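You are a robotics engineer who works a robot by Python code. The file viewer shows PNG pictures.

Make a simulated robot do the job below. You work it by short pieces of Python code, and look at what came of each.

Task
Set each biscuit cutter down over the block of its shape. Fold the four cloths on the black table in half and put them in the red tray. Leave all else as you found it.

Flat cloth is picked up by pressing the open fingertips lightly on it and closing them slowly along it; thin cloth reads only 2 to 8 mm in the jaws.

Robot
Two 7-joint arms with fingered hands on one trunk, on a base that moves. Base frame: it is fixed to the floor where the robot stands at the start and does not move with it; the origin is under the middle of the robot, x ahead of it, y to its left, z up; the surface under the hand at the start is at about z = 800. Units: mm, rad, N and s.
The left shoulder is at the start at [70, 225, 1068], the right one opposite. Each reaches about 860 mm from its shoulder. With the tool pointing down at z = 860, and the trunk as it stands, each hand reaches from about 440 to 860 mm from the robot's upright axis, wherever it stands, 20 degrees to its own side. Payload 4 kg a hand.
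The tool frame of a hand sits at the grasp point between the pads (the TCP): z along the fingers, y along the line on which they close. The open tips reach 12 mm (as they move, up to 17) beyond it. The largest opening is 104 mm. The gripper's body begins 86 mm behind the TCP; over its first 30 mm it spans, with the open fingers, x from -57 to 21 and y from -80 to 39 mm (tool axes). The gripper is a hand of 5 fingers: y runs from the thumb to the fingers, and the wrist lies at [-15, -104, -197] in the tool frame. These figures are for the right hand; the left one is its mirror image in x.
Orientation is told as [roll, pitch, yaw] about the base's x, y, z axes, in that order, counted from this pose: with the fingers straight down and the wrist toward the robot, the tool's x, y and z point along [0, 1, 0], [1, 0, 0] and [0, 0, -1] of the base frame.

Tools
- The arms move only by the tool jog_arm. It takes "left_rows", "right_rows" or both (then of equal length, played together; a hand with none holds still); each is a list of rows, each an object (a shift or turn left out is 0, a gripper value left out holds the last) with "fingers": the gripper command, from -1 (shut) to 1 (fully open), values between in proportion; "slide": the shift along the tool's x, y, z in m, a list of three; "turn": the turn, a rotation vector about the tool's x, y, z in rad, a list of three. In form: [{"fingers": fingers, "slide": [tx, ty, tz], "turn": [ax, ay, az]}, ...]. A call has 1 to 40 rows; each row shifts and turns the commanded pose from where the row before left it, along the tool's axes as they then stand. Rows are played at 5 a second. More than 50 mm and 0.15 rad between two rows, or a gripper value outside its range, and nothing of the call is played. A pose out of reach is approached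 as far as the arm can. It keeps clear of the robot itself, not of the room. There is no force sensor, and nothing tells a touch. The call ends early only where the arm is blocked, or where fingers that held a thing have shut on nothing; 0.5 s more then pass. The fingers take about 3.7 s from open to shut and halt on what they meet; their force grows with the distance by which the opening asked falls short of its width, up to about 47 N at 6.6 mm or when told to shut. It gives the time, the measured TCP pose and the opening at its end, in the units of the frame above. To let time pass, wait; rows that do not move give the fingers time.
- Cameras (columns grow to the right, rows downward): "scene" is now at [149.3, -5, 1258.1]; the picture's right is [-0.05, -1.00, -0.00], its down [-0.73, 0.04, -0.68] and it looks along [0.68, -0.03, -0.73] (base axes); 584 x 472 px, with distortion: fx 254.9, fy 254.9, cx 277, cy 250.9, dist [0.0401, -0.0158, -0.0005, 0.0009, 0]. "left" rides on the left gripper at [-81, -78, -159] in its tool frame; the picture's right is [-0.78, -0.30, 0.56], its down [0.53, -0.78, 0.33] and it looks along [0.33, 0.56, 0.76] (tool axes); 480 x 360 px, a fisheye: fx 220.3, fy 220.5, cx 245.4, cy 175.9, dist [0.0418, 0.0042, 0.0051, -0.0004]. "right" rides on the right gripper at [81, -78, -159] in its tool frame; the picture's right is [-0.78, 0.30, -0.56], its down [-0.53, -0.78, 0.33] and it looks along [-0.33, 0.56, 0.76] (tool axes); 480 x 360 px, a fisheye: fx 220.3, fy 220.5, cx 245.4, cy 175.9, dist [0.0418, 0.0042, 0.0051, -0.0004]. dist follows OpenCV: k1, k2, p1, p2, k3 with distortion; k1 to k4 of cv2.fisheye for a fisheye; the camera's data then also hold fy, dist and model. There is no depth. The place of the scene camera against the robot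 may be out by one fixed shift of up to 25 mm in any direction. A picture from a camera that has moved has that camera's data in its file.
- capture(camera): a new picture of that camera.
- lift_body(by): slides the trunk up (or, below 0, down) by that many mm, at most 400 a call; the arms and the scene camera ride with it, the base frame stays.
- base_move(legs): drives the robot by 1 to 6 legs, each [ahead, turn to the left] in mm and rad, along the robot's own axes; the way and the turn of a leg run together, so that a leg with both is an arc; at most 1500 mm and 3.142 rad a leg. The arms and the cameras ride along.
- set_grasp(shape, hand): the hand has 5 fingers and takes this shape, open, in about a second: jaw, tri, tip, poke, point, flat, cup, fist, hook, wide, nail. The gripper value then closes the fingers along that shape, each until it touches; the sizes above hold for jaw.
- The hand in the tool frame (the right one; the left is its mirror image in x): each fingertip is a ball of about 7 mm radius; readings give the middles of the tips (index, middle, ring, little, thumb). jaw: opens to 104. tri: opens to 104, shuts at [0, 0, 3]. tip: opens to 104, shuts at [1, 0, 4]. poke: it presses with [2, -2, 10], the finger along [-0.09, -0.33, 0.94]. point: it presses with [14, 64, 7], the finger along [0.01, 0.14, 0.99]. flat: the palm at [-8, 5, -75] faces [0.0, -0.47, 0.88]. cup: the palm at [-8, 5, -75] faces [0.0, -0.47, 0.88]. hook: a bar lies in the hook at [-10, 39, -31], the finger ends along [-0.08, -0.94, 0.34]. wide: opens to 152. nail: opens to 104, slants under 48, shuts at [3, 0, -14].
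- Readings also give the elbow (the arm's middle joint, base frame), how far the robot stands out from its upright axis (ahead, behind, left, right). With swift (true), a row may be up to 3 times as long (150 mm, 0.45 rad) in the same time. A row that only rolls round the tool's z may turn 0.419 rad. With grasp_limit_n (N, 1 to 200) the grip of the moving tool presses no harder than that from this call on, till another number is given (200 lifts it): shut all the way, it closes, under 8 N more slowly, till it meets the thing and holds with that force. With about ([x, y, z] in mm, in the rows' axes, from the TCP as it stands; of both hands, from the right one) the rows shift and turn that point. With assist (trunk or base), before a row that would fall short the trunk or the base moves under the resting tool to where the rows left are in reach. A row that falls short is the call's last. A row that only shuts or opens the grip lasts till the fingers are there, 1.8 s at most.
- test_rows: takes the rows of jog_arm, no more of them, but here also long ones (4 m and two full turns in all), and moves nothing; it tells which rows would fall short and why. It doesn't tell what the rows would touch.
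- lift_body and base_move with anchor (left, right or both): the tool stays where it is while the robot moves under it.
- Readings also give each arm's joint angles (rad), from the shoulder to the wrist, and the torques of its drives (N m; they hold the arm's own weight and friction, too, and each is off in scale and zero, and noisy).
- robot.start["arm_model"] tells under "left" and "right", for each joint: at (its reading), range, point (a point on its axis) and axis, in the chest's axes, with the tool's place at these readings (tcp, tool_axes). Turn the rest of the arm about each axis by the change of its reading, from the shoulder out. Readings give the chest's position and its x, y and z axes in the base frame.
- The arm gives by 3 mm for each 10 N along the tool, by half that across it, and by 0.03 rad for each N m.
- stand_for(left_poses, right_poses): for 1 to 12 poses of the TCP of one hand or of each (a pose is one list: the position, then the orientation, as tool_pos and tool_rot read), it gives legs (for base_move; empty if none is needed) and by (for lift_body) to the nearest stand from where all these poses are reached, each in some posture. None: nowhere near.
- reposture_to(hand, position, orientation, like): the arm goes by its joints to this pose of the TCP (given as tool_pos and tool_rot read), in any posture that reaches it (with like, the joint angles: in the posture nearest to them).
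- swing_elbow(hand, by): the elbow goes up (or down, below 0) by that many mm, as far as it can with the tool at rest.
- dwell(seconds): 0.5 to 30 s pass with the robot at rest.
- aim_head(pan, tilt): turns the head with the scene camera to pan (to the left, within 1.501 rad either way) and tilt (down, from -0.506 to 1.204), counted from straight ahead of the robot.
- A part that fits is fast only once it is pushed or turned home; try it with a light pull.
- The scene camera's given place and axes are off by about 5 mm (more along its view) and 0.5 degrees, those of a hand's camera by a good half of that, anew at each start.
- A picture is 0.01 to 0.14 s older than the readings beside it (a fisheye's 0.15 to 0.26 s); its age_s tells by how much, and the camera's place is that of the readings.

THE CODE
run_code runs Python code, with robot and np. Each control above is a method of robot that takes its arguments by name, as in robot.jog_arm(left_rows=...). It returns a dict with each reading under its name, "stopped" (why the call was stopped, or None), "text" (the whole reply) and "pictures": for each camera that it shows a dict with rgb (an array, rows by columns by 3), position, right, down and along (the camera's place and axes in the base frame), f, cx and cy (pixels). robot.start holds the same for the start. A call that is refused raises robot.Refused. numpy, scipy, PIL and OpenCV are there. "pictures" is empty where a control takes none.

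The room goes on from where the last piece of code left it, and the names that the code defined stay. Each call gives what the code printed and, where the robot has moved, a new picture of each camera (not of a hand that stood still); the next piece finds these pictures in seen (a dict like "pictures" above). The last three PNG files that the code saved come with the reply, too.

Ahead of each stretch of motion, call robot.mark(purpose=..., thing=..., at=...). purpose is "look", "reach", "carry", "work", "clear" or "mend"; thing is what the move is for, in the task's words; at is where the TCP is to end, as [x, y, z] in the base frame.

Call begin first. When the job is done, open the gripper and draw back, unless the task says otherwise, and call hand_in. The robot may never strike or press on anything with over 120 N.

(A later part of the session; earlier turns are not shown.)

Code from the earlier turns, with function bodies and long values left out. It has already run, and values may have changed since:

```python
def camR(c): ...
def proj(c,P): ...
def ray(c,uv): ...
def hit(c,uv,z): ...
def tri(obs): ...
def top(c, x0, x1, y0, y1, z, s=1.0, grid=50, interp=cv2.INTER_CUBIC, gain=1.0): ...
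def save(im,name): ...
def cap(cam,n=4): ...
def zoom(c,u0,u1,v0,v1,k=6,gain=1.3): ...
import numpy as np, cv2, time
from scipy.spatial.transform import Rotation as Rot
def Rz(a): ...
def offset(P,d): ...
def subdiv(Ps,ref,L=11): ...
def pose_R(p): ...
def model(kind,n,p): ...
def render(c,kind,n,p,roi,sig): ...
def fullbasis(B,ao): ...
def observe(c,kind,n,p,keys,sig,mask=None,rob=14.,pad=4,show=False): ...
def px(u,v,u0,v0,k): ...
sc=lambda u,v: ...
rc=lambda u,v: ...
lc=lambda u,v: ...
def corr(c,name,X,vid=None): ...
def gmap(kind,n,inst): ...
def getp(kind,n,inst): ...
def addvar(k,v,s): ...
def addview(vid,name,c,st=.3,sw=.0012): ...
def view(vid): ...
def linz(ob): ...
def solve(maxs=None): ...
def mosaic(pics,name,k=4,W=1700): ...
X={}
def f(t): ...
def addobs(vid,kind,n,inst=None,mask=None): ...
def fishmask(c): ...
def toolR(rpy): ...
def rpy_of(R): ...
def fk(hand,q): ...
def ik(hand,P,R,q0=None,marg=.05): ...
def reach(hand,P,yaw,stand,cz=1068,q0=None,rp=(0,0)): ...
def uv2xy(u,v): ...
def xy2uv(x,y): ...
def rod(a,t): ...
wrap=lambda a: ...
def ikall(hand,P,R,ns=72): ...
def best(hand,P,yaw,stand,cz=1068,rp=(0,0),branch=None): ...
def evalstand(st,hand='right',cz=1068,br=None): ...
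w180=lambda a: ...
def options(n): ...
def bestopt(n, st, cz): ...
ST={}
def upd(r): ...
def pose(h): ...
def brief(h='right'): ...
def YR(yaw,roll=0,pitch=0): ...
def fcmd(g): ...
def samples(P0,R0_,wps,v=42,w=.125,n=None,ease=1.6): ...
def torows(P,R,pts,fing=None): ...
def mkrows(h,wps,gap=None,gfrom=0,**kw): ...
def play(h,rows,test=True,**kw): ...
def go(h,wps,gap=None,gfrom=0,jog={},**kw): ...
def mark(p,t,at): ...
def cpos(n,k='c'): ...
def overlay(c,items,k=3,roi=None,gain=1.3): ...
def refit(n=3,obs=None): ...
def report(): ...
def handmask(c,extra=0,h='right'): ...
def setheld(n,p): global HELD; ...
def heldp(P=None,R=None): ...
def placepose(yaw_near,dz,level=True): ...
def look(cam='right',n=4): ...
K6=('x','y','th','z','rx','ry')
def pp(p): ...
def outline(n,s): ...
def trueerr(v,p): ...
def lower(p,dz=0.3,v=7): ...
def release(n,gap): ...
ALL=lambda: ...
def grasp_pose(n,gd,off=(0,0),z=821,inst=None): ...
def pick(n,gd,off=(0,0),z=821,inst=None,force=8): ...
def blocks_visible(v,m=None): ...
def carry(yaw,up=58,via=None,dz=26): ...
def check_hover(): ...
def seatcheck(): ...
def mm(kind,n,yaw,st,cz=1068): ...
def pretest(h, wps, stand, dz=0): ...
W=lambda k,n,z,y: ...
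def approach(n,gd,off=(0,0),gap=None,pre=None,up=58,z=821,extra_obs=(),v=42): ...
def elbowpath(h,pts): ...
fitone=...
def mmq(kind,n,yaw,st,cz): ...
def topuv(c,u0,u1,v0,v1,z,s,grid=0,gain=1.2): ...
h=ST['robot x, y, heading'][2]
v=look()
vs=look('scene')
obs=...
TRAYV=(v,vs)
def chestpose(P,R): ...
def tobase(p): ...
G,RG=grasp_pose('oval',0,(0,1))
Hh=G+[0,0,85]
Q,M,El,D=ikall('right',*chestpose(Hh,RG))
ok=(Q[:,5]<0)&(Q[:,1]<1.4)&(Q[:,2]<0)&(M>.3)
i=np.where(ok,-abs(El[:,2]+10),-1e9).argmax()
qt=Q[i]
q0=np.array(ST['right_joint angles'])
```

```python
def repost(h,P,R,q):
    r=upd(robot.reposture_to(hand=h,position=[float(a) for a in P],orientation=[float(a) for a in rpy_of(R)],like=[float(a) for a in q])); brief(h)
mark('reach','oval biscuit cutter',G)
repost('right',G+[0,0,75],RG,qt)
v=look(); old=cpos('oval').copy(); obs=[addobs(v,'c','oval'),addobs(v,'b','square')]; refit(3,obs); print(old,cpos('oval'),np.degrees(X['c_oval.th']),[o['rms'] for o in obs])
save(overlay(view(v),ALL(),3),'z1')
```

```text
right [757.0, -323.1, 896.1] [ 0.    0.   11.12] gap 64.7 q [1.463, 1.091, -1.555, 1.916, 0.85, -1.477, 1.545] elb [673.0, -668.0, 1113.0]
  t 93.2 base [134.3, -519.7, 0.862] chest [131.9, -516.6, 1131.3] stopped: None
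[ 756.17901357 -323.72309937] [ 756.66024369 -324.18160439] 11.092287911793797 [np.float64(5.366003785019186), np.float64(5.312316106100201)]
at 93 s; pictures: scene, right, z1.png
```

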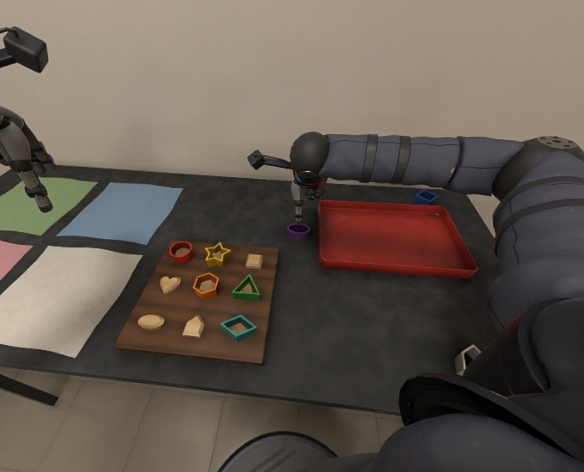

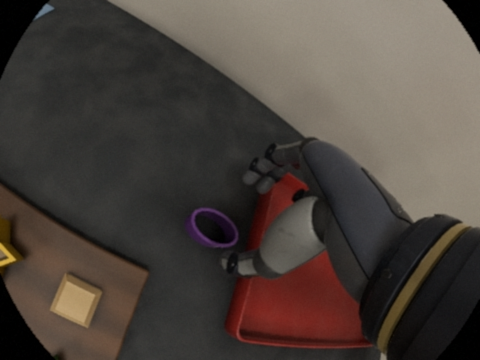

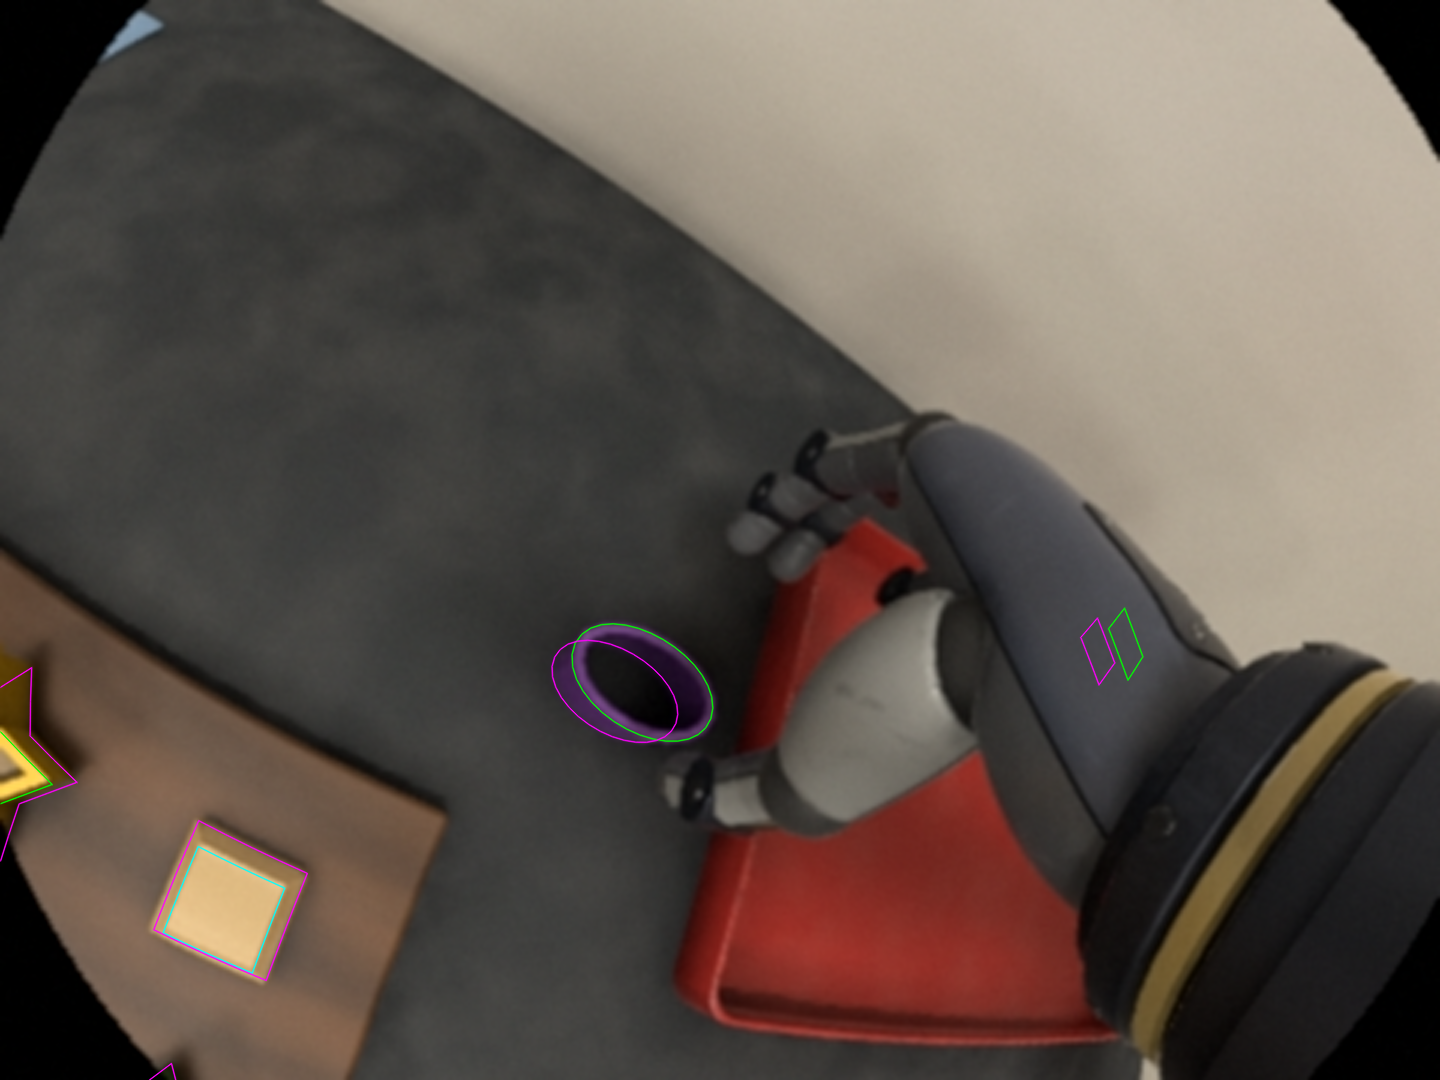

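```python
def pick(n,gd,off=(0,0),z=821,inst=None,force=8,gap=None,v=13,rmsmax=12):
    inst=inst or 'c_'+n; G,RG=grasp_pose(n,gd,off,z,inst); mark('reach',n+' biscuit cutter',G)
    if go('right',[(G,RG)],v=v,gap=gap) is None: return
    v=look(); p0=getp('c',n,inst); p,os_,sd=fitone([(v,handmask(view(v)))],'c',n,p0,it=4); print('before closing',pp(p),os_[0]['rms'])
    if np.hypot(p['x']-p0['x'],p['y']-p0['y'])>3 or os_[0]['rms']>rmsmax:
        save(overlay(view(v),[('c',n,p0)],7,(160,340,130,300)),'z1'); print('NOT closing'); return
    grab(n,p,force)
def grab(n,p,force=8):
    r=upd(robot.jog_arm(right_rows=[{'fingers':-1}],grasp_limit_n=force)); brief(); print(ST['right_fingertips'])
    v=look(); m=handmask(view(v)); p,os_,sd=fitone([(v,m)],'c',n,p,it=14); print('flat',pp(p),os_[0]['rms'])
    p6,os6,sd=fitone([(v,m)],'c',n,p,K6,it=6); print('free',pp(p6),os6[0]['rms'])
    setheld(n,p); HELD['v']=v; HELD['p6']=p6
    save(overlay(view(v),[('c',n,p)],6,(160,340,130,300),gain=1.8),'z1'); mosaic([os_[0]['pic'],os6[0]['pic']],'z2',3)
pick('oval',0,(0,1),gap=56,v=16)
```

```text
right [757.9, -323.8, 820.4] [ 0.    0.11 11.12] gap 55.9 q [1.311, 1.061, -1.595, 1.857, 0.716, -1.356, 1.625] elb [671.0, -662.0, 1085.0]
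  t 94.7 base [134.3, -519.7, 0.862] chest [131.8, -516.5, 1131.3] stopped: None
before closing x=755.83 y=-323.96 th=10.59 z=802.23 rx=0.00 ry=0.00 3.330089182882403
right [758.0, -323.7, 820.9] [ 0.    0.   11.12] gap 30.4 q [1.311, 1.061, -1.595, 1.857, 0.716, -1.356, 1.625] elb [671.0, -662.0, 1085.0]
  t 96.6 base [134.3, -519.7, 0.862] chest [131.9, -516.5, 1131.3] stopped: None
[[8.8, 21.8, 4.2], [-8.2, 20.6, 3.9], [-24.7, -7.4, -60.6], [-36.4, -6.7, -66.4], [0.1, -24.6, 2.8]]
flat x=757.49 y=-323.89 th=9.90 z=802.23 rx=0.00 ry=0.00 3.694680642363924
free x=756.17 y=-323.51 th=9.18 z=804.57 rx=-0.23 ry=-0.22 3.6944694426142846
in hand t [-0.09 -0.54 18.67] rot [ 0.    0.   -1.21]
at 97 s; pictures: scene, right, z1.png, z2.png
```

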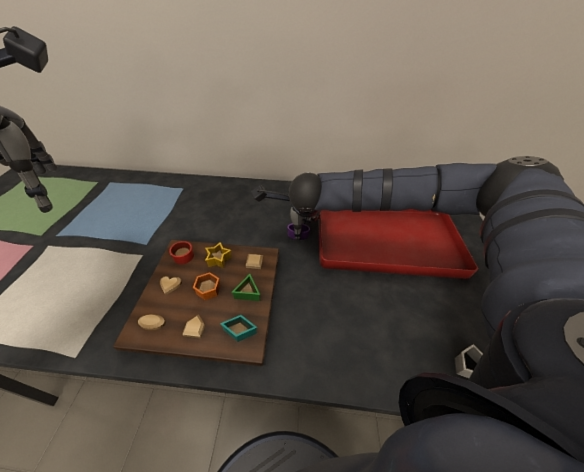

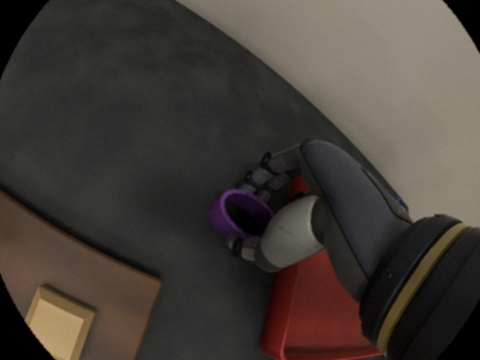

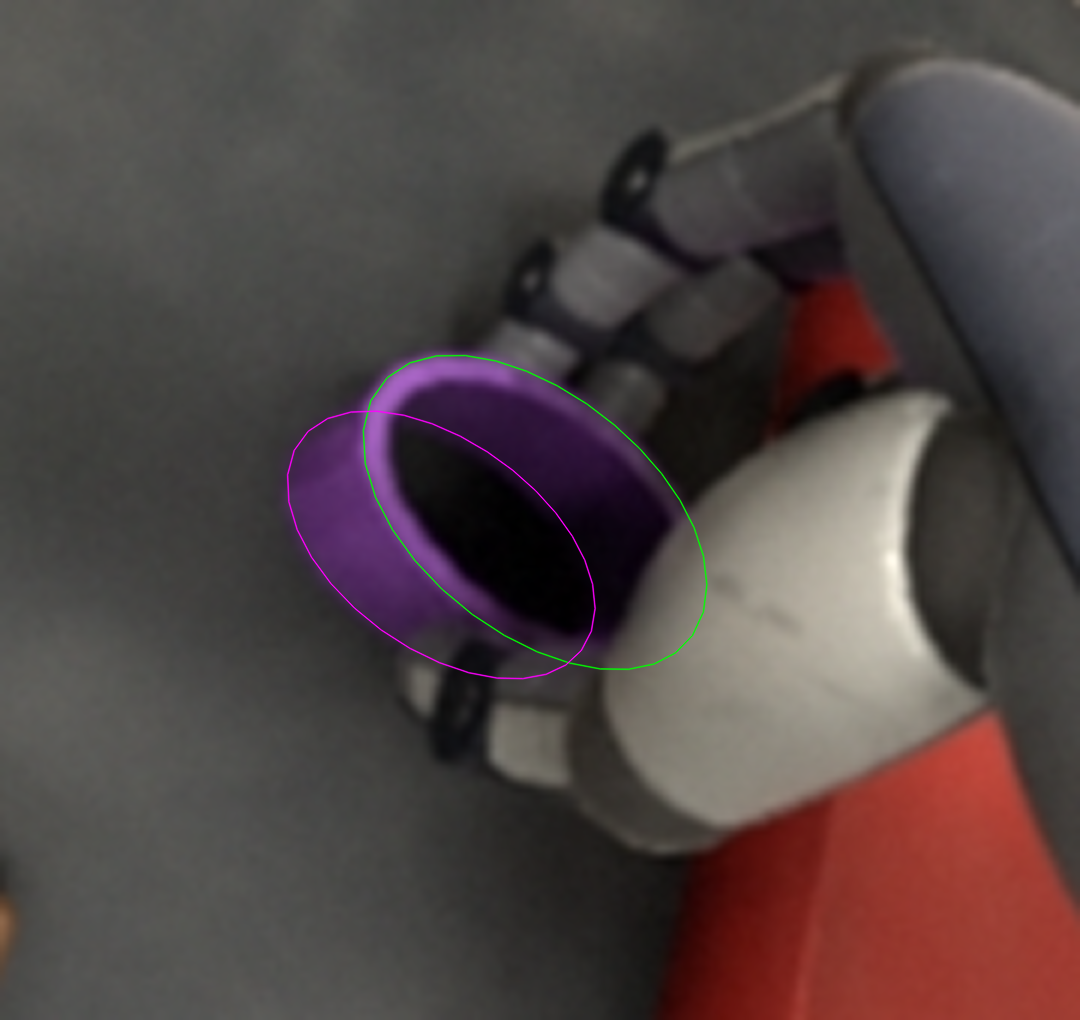

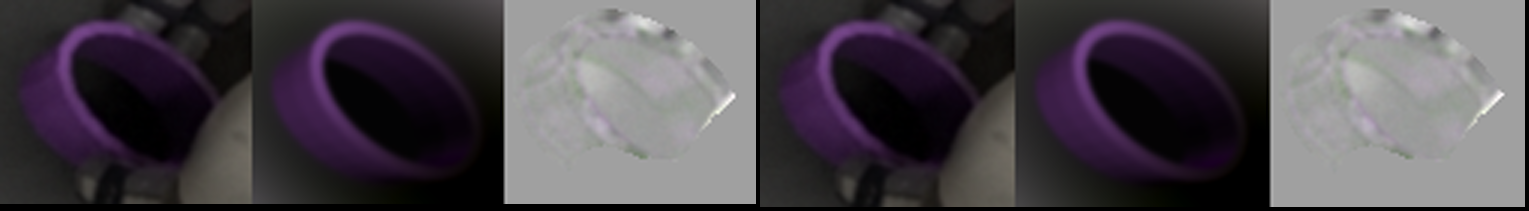

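```python
P,R=pose('right'); Pp,Rp=placepose(14,26)
print(np.round(elbowpath('right',samples(P,R,[(P+[0,0,30],R),(P+[-30,16,72],R),(Pp+[25,-12,28],Rp),(Pp,Rp)]))[::2],1))
p=carry(14,up=72)
```

```text
[[ 491.1 -807.  1091.3    0.4    1.3    1.1   -1.6    1.9    0.7   -1.4    1.6]
 [ 500.8 -786.3 1105.7    0.     1.4    1.    -1.5    2.     0.8   -1.6    1.6]
 [ 515.  -727.8 1098.6    0.     1.4    0.8   -1.5    2.     0.8   -1.7    1.8]
 [ 517.7 -656.2 1090.7    0.     1.4    0.6   -1.5    2.     0.8   -1.9    2. ]
 [ 502.9 -580.1 1083.1    0.     1.4    0.4   -1.5    2.     0.9   -1.9    2.1]
 [ 472.2 -506.2 1100.3    0.     1.5    0.1   -1.6    1.8    1.    -2.     2.2]
 [ 444.5 -470.4 1083.1    0.3    1.4   -0.    -1.6    1.7    0.9   -1.9    2.2]]
to [ 390.8 -125.1  865. ] [ 0.   0.  15.3]
right [390.4, -126.5, 864.8] [ 0.17 -0.11 15.53] gap 29.7 q [1.592, -0.026, -1.798, 1.714, 1.093, -1.794, 2.33] elb [541.0, -343.0, 1132.0]
  t 99.9 base [134.3, -519.7, 0.862] chest [132.1, -516.6, 1129.6] stopped: None
[] [] view shift [0. 0. 0. 0. 0. 0.]
pred x=389.93 y=-126.67 th=14.32 z=846.13 rx=0.20 ry=-0.06
fit  x=389.49 y=-126.80 th=15.86 z=846.13 rx=0.20 ry=-0.06 4.573530177278803
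fit6 x=391.70 y=-127.05 th=15.10 z=843.17 rx=0.92 ry=-1.51 4.454245760612212
block [ 390.27422303 -125.30051544]
at 100 s; pictures: scene, right, z1.png, z2.png
```

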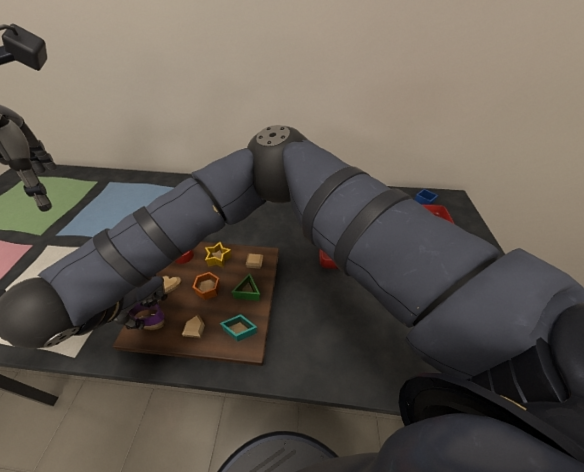

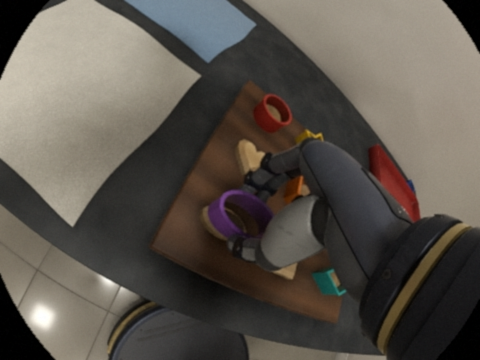

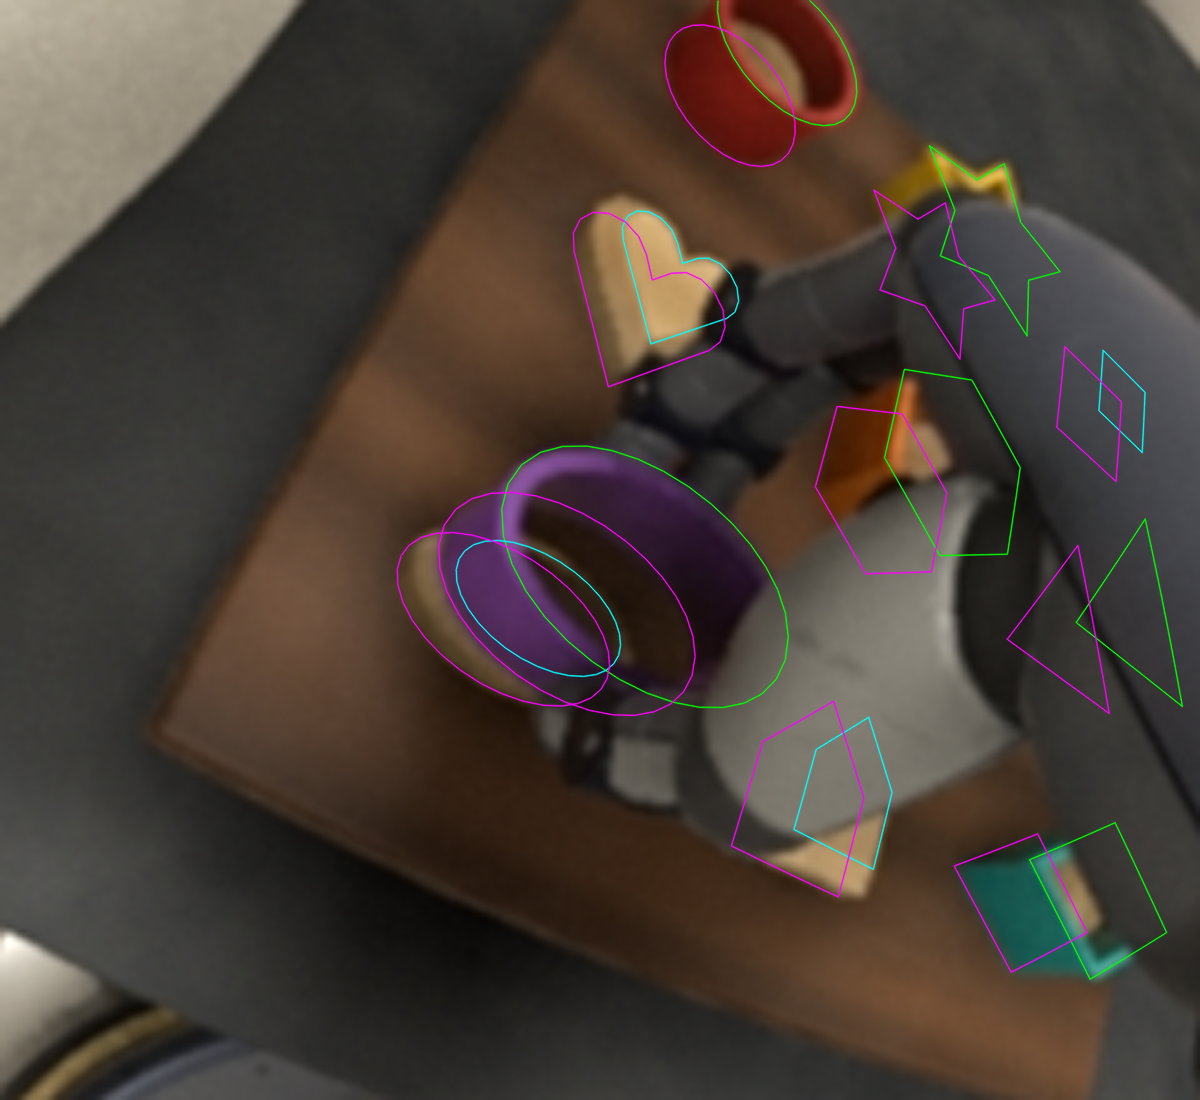

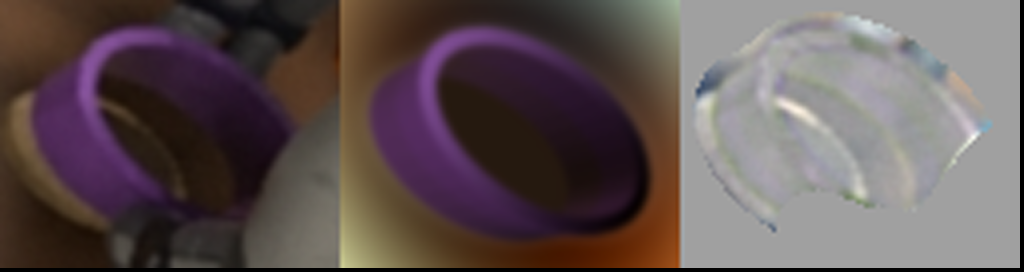

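```python
p['th']=np.radians(15.2); lower(p); v=seatcheck()
```

```text
shift [  0.78   1.49 -25.47] turn -1.1
right [390.9, -125.4, 840.6] [-0.17 -0.23 14.5 ] gap 29.0 q [1.487, -0.03, -1.778, 1.676, 0.997, -1.831, 2.313] elb [540.0, -343.0, 1099.0]
  t 101.4 base [134.3, -519.7, 0.862] chest [131.5, -516.9, 1130.8] stopped: None
pred x=390.49 y=-125.66 th=13.28 z=821.93 rx=-0.11 ry=-0.26
fit  x=390.93 y=-125.76 th=15.55 z=821.93 rx=-0.11 ry=-0.26 4.420532108312569 block [ 390.27422303 -125.30051544]
at 101 s; pictures: scene, right, z1.png
```

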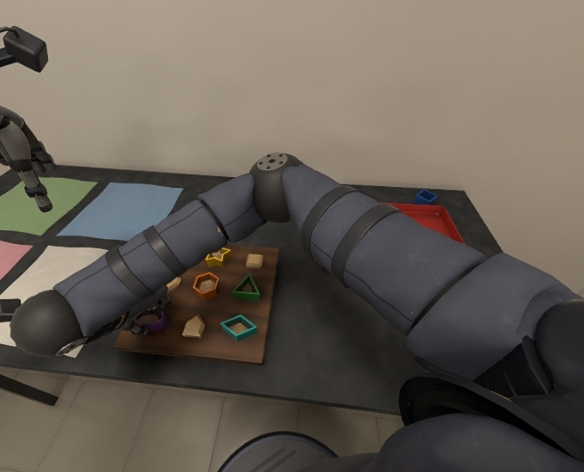

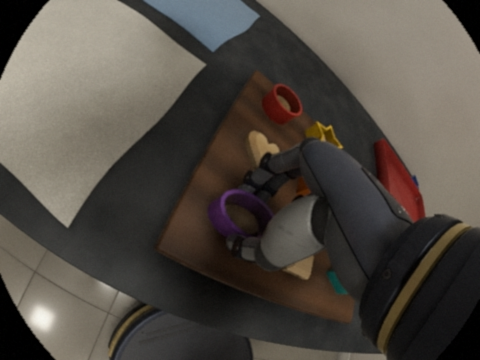

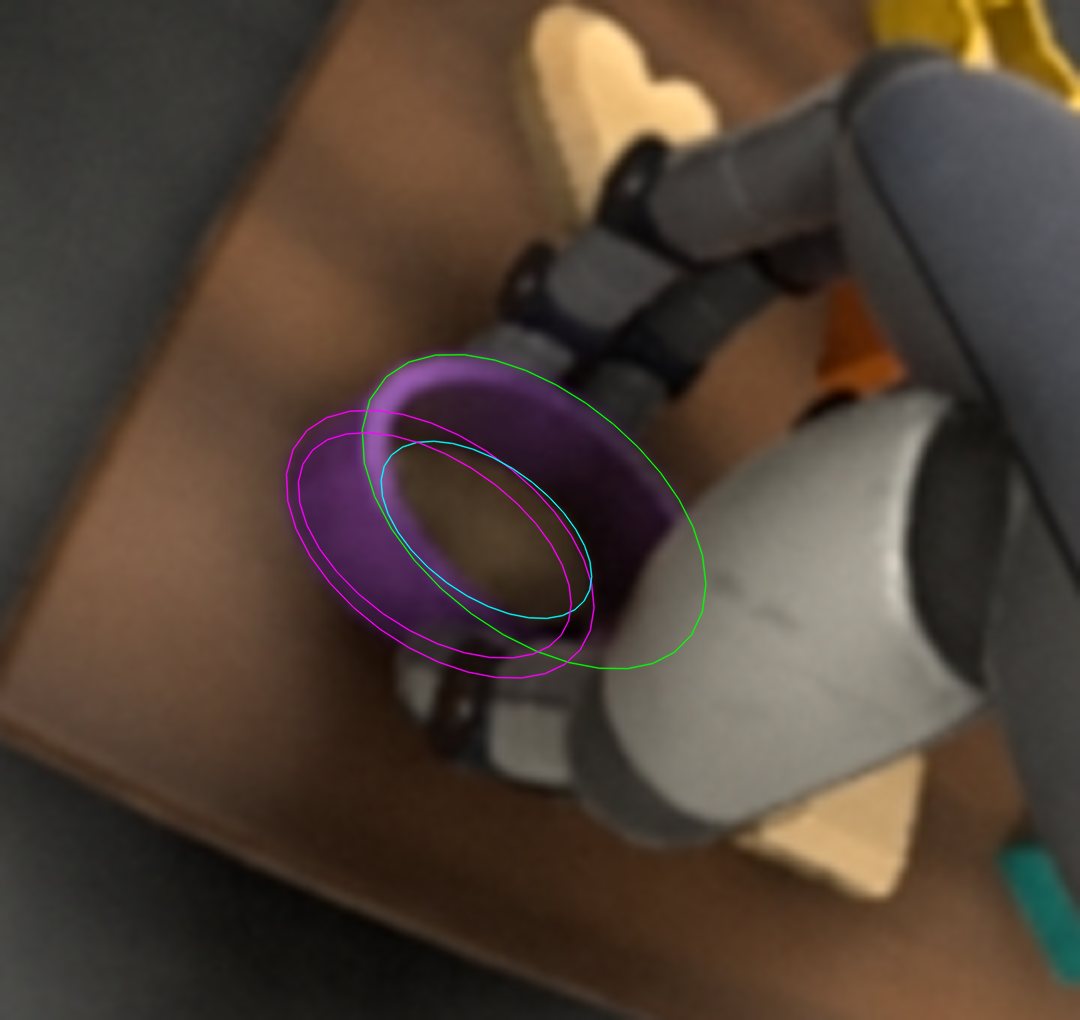

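```python
release('oval',60)
v_,vs_=TRAYV
print(xy2uv(*cpos('square')))
# tray rim corners
sv=view(vs_); rv=view(v_)
for name,a,b in [('NL',(966,778),(467,556)),('FL',(961,601),(769,302)),('NR',(1433,806),(997,1028))]:
    Pt,e=tri([(sv,px(*a,0,0,3)),(rv,px(*b,0,0,3))]); print(name,xy2uv(*Pt[:2]),Pt[2],e)
c=corr(seen['scene'],'scene',X)
cprev=view('s2')
save(np.hstack([topuv(view(vs_),500,950,-1050,-450,832,1.4,grid=50,gain=1.4),topuv(cprev,500,950,-1050,-450,832,1.4,grid=50,gain=1.4)]),'z1')
```

```text
gap 62.7 [[9.3, 37.1, 4.0], [-8.8, 37.0, 3.8], [-25.4, -6.5, -55.9], [-35.8, -8.2, -62.1], [0.3, -39.0, 3.1]] None
[ 847.64959206 -882.95048866]
NL [ 550.15065116 -562.24745879] 827.0924441980326 [array([0.4, 0.2]), array([-0.2, -0.9])]
FL [ 778.7637129  -556.24139533] 834.2004722015976 [array([-0.1,  0.3]), array([ 0.4, -0.2])]
NR [ 554.08993666 -915.68110992] 835.7675746653277 [array([-0.4,  0.5]), array([ 0.8, -0.2])]
at 103 s; pictures: scene, right, z1.png
```

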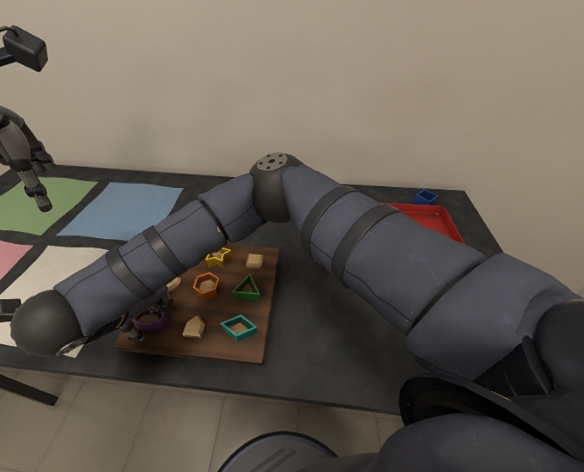

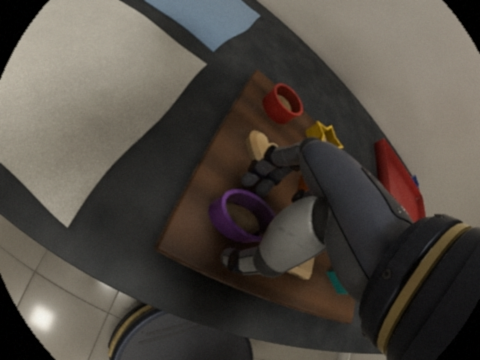

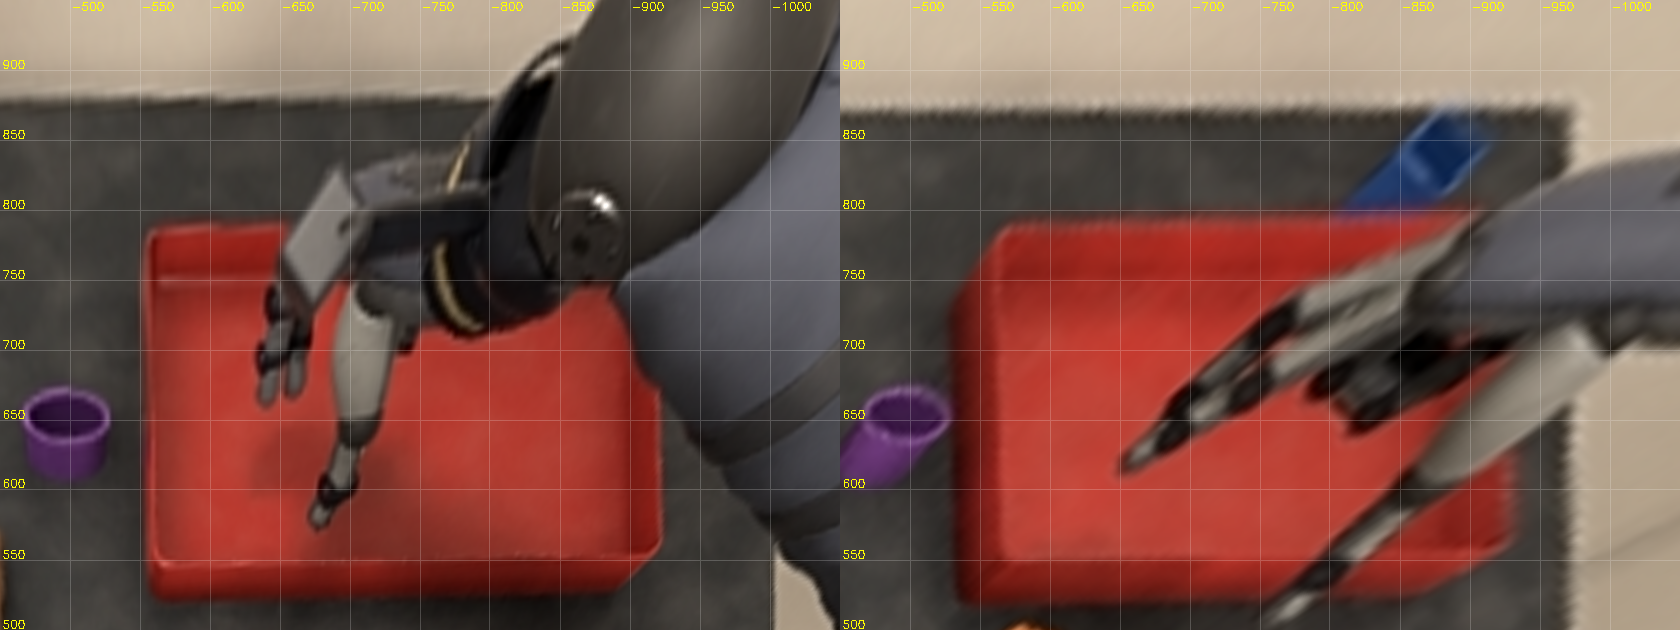

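```python
P,R=pose('right'); G,RG=grasp_pose('square',0,(0,2))
pts=samples(P,R,[(P+[0,0,26],R),(P+[27,-22,48],R),(G+[-22,18,62],RG),(G+[0,0,37],RG),(G,RG)])
print(np.round(elbowpath('right',pts)[::2],1)); print(robot.test_rows(right_rows=torows(P,R,pts))['text'])
v=approach('square',0,(0,2),up=62)
```

```text
[[ 442.6 -463.7 1108.3    0.3    1.5   -0.    -1.8    1.7    1.    -1.9    2.3]
 [ 479.5 -516.2 1129.1    0.     1.6    0.2   -1.7    1.9    1.1   -1.9    2.3]
 [ 509.1 -589.3 1134.1    0.     1.6    0.4   -1.7    2.1    1.    -1.8    2.3]
 [ 520.4 -667.6 1138.3    0.     1.6    0.7   -1.8    2.2    1.    -1.8    2.2]
 [ 513.3 -744.4 1140.6    0.     1.6    0.9   -1.8    2.2    0.9   -1.7    2.1]
 [ 491.9 -810.2 1140.1    0.     1.7    1.1   -1.8    2.2    0.9   -1.7    2. ]
 [ 465.6 -858.3 1137.6    0.     1.7    1.3   -1.8    2.1    0.9   -1.6    1.9]
 [ 443.8 -887.7 1134.9    0.     1.7    1.4   -1.8    1.9    0.9   -1.5    1.8]
 [ 431.9 -901.2 1133.1    0.     1.7    1.4   -1.8    1.7    0.9   -1.4    1.7]
 [ 431.8 -901.4 1132.7    0.     1.7    1.4   -1.8    1.5    0.9   -1.3    1.5]
 [ 443.9 -887.6 1132.6    0.     1.7    1.4   -1.9    1.2    1.    -1.2    1.3]
 [ 464.7 -859.5 1118.3    0.1    1.5    1.3   -1.9    0.9    1.2   -1.     1.2]]
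every row is in reach
right fingertips at the last pose, as now bent (base frame): [[1072.0, -665.0, 814.0], [1064.0, -681.0, 814.0], [1018.0, -674.0, 874.0], [1011.0, -683.0, 880.0], [1001.0, -637.0, 815.0]]
right [1036.4, -655.7, 854.3] [ -0.17   0.11 -28.71] gap 62.7 q [1.497, 1.283, -1.789, 0.881, 1.131, -1.014, 1.185] elb [656.0, -729.0, 1121.0]
  t 108.2 base [134.2, -519.7, 0.862] chest [131.8, -516.7, 1133.6] stopped: None
square [1036.07583249 -651.65808955] -> [1034.03694315 -652.37205648] -28.243459036313777 [np.float64(3.1)]
at 108 s; pictures: scene, right, z1.png, z2.png
```

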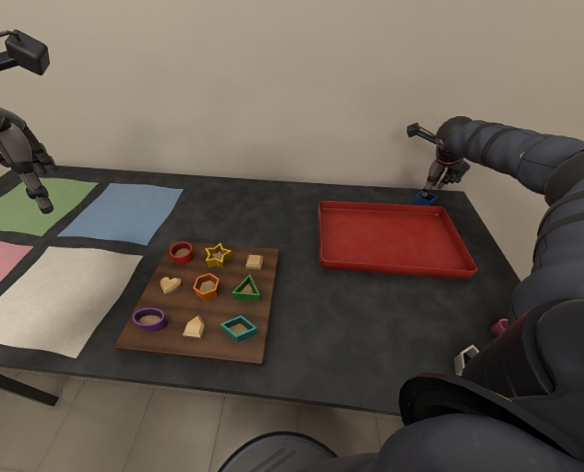

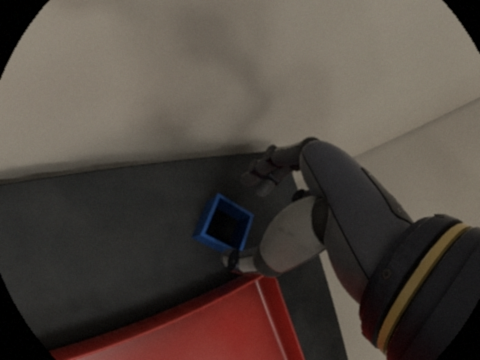

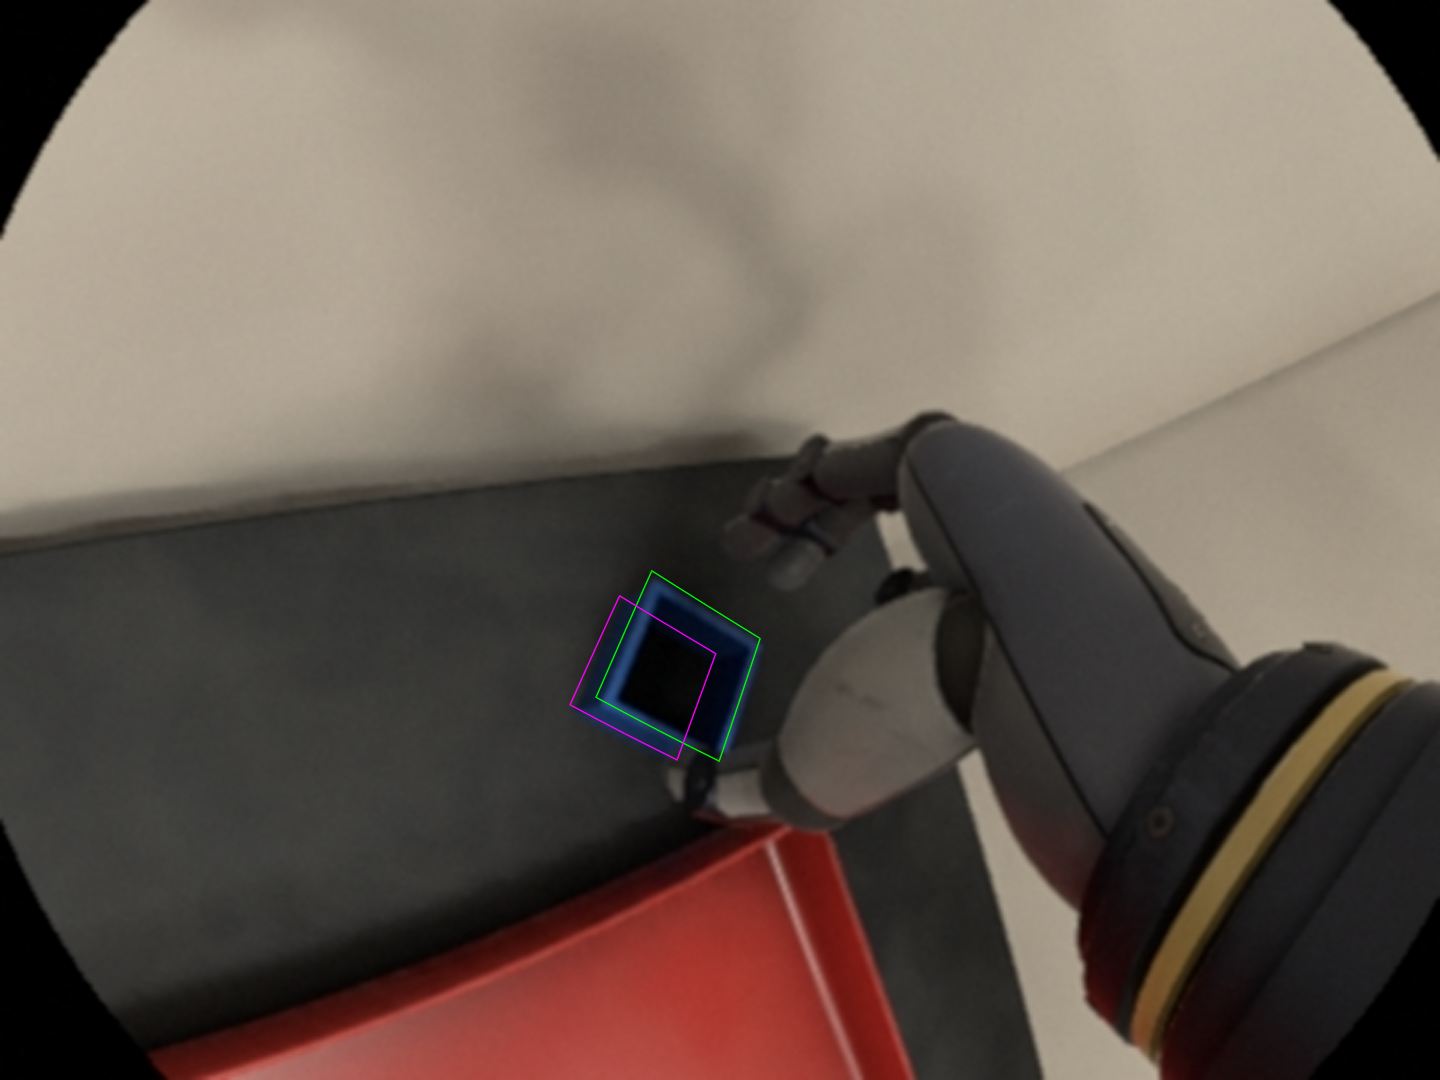

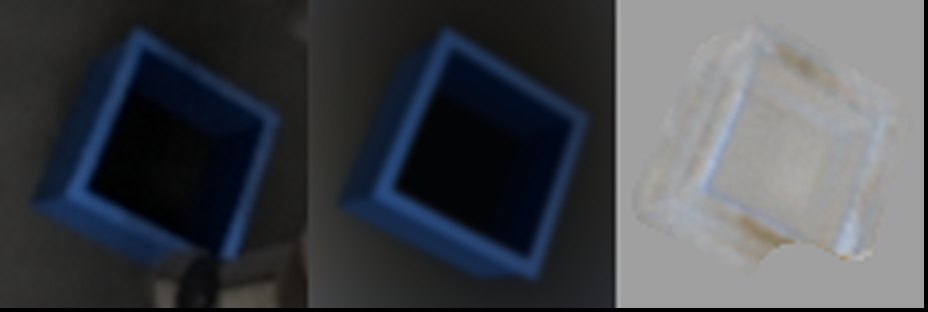

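```python
print([xy2uv(*hit(view(v),px(a,b,0,0,3),833)[:2]) for a,b in [(700,824),(500,925),(300,1000)]])
pick('square',0,(0,2))
```

```text
[array([ 799.78650426, -868.30057208]), array([ 795.50566533, -801.45039159]), array([ 794.20641143, -746.67033434])]
right [1035.3, -652.7, 821.0] [ -0.11   0.11 -28.19] gap 62.7 q [1.41, 1.253, -1.792, 0.846, 1.152, -0.939, 1.218] elb [659.0, -721.0, 1110.0]
  t 109.3 base [134.3, -519.7, 0.862] chest [131.9, -516.7, 1133.6] stopped: None
before closing x=1033.60 y=-651.69 th=-27.84 z=802.29 rx=0.00 ry=0.00 4.4831368590549845
right [1035.3, -652.6, 821.3] [ -0.11   0.11 -28.3 ] gap 36.3 q [1.41, 1.253, -1.792, 0.848, 1.152, -0.939, 1.218] elb [659.0, -721.0, 1110.0]
  t 111.0 base [134.3, -519.7, 0.862] chest [131.9, -516.6, 1133.6] stopped: None
[[7.8, 22.6, 4.5], [-8.8, 23.3, 4.2], [-24.6, -7.0, -59.8], [-36.4, -8.4, -67.1], [-0.7, -31.7, 3.1]]
flat x=1031.98 y=-652.15 th=-29.54 z=802.29 rx=0.00 ry=0.00 3.971898496824402
free x=1032.21 y=-649.91 th=-30.15 z=804.37 rx=1.69 ry=-0.70 4.006445897533339
in hand t [-1.14 -3.1  19.01] rot [ 0.12 -0.11 -1.23]
at 111 s; pictures: scene, right, z1.png, z2.png
```

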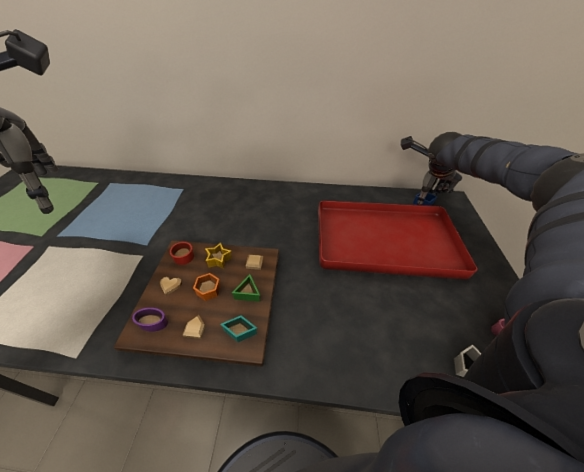

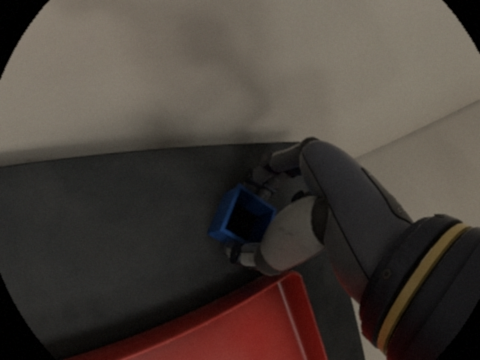

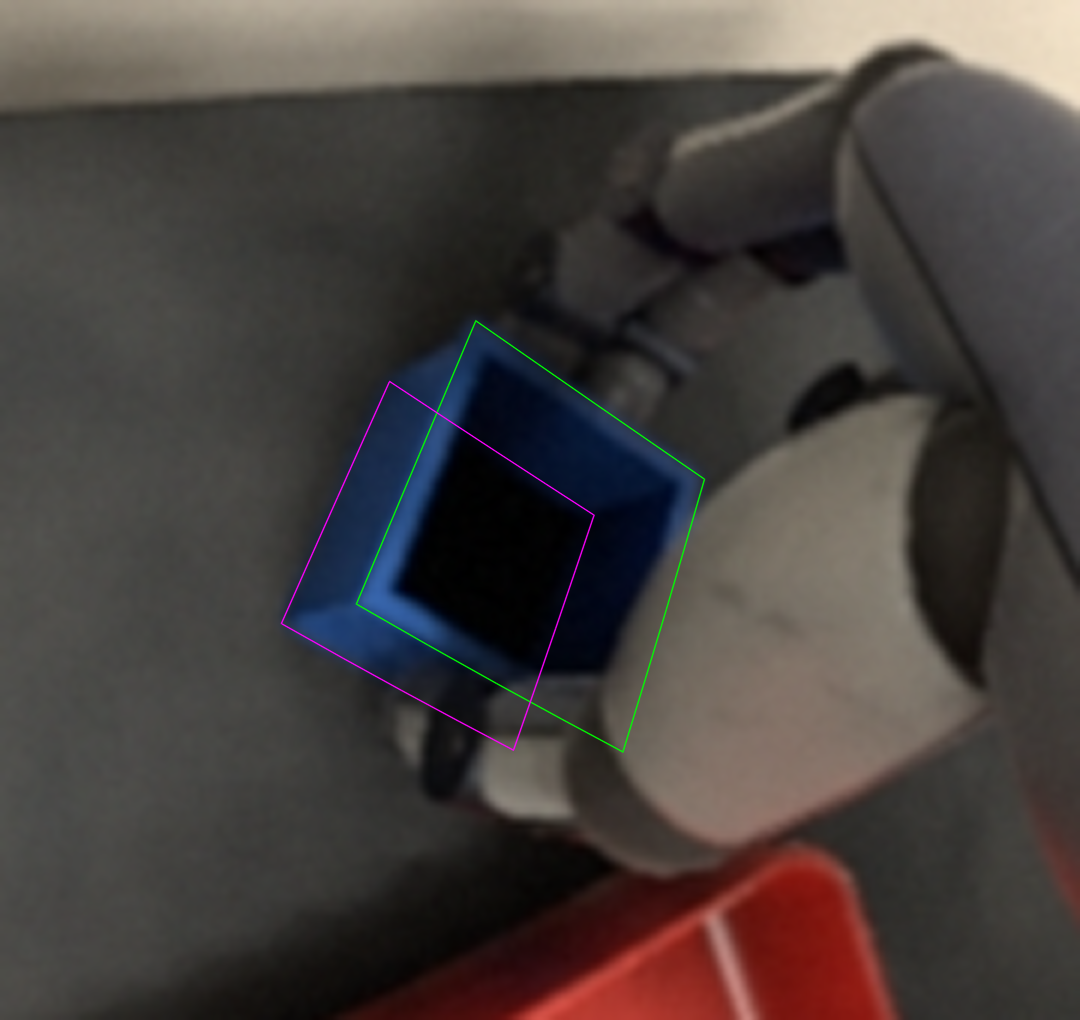

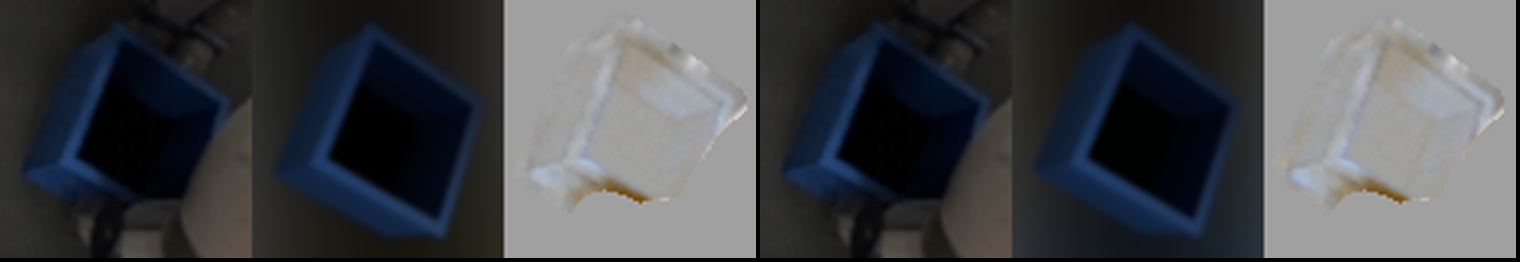

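```python
def carry(yaw,up=58,via=None,dz=26,lift=30,v=40):
    n=HELD['n']; P,R=pose('right'); Pp,Rp=placepose(yaw,dz); print('to',np.round(Pp,1),np.round(np.degrees(rpy_of(Rp)),1))
    mark('carry',n+' biscuit cutter',Pp-[0,0,dz]); d=(Pp-P)*[1,1,0]; L=np.linalg.norm(d); e=d/L
    Rm=lambda t:Rot.from_rotvec(Rot.from_matrix(Rp@R.T).as_rotvec()*t).as_matrix()@R
    wps=[(P+[0,0,lift],R),(P+e*35+[0,0,up],Rm(.05))]+(via or [])+[((Pp-e*28)*[1,1,0]+[0,0,P[2]+up-6],Rm(.95)),(Pp,Rp)]
    if go('right',wps,v=v) is None: return
    return check_hover()
p=carry(14,up=72,lift=45)
```

```text
to [ 611.2 -253.8  865.4] [-0.1  0.1 15.3]
right [611.6, -253.6, 865.7] [ 0.23  0.29 15.18] gap 36.3 q [1.534, 0.756, -1.761, 2.063, 0.843, -1.625, 1.953] elb [674.0, -557.0, 1120.0]
  t 115.4 base [134.2, -519.7, 0.862] chest [131.9, -516.5, 1133.6] stopped: None
[] [] view shift [0. 0. 0. 0. 0. 0.]
pred x=608.79 y=-255.47 th=13.95 z=846.70 rx=0.29 ry=0.26
fit  x=609.19 y=-256.16 th=14.62 z=846.70 rx=0.29 ry=0.26 4.7374986570195885
fit6 x=610.32 y=-256.30 th=14.85 z=844.87 rx=1.04 ry=-0.21 4.681436108255586
block [ 608.49700258 -255.808599  ]
at 115 s; pictures: scene, right, z1.png, z2.png
```

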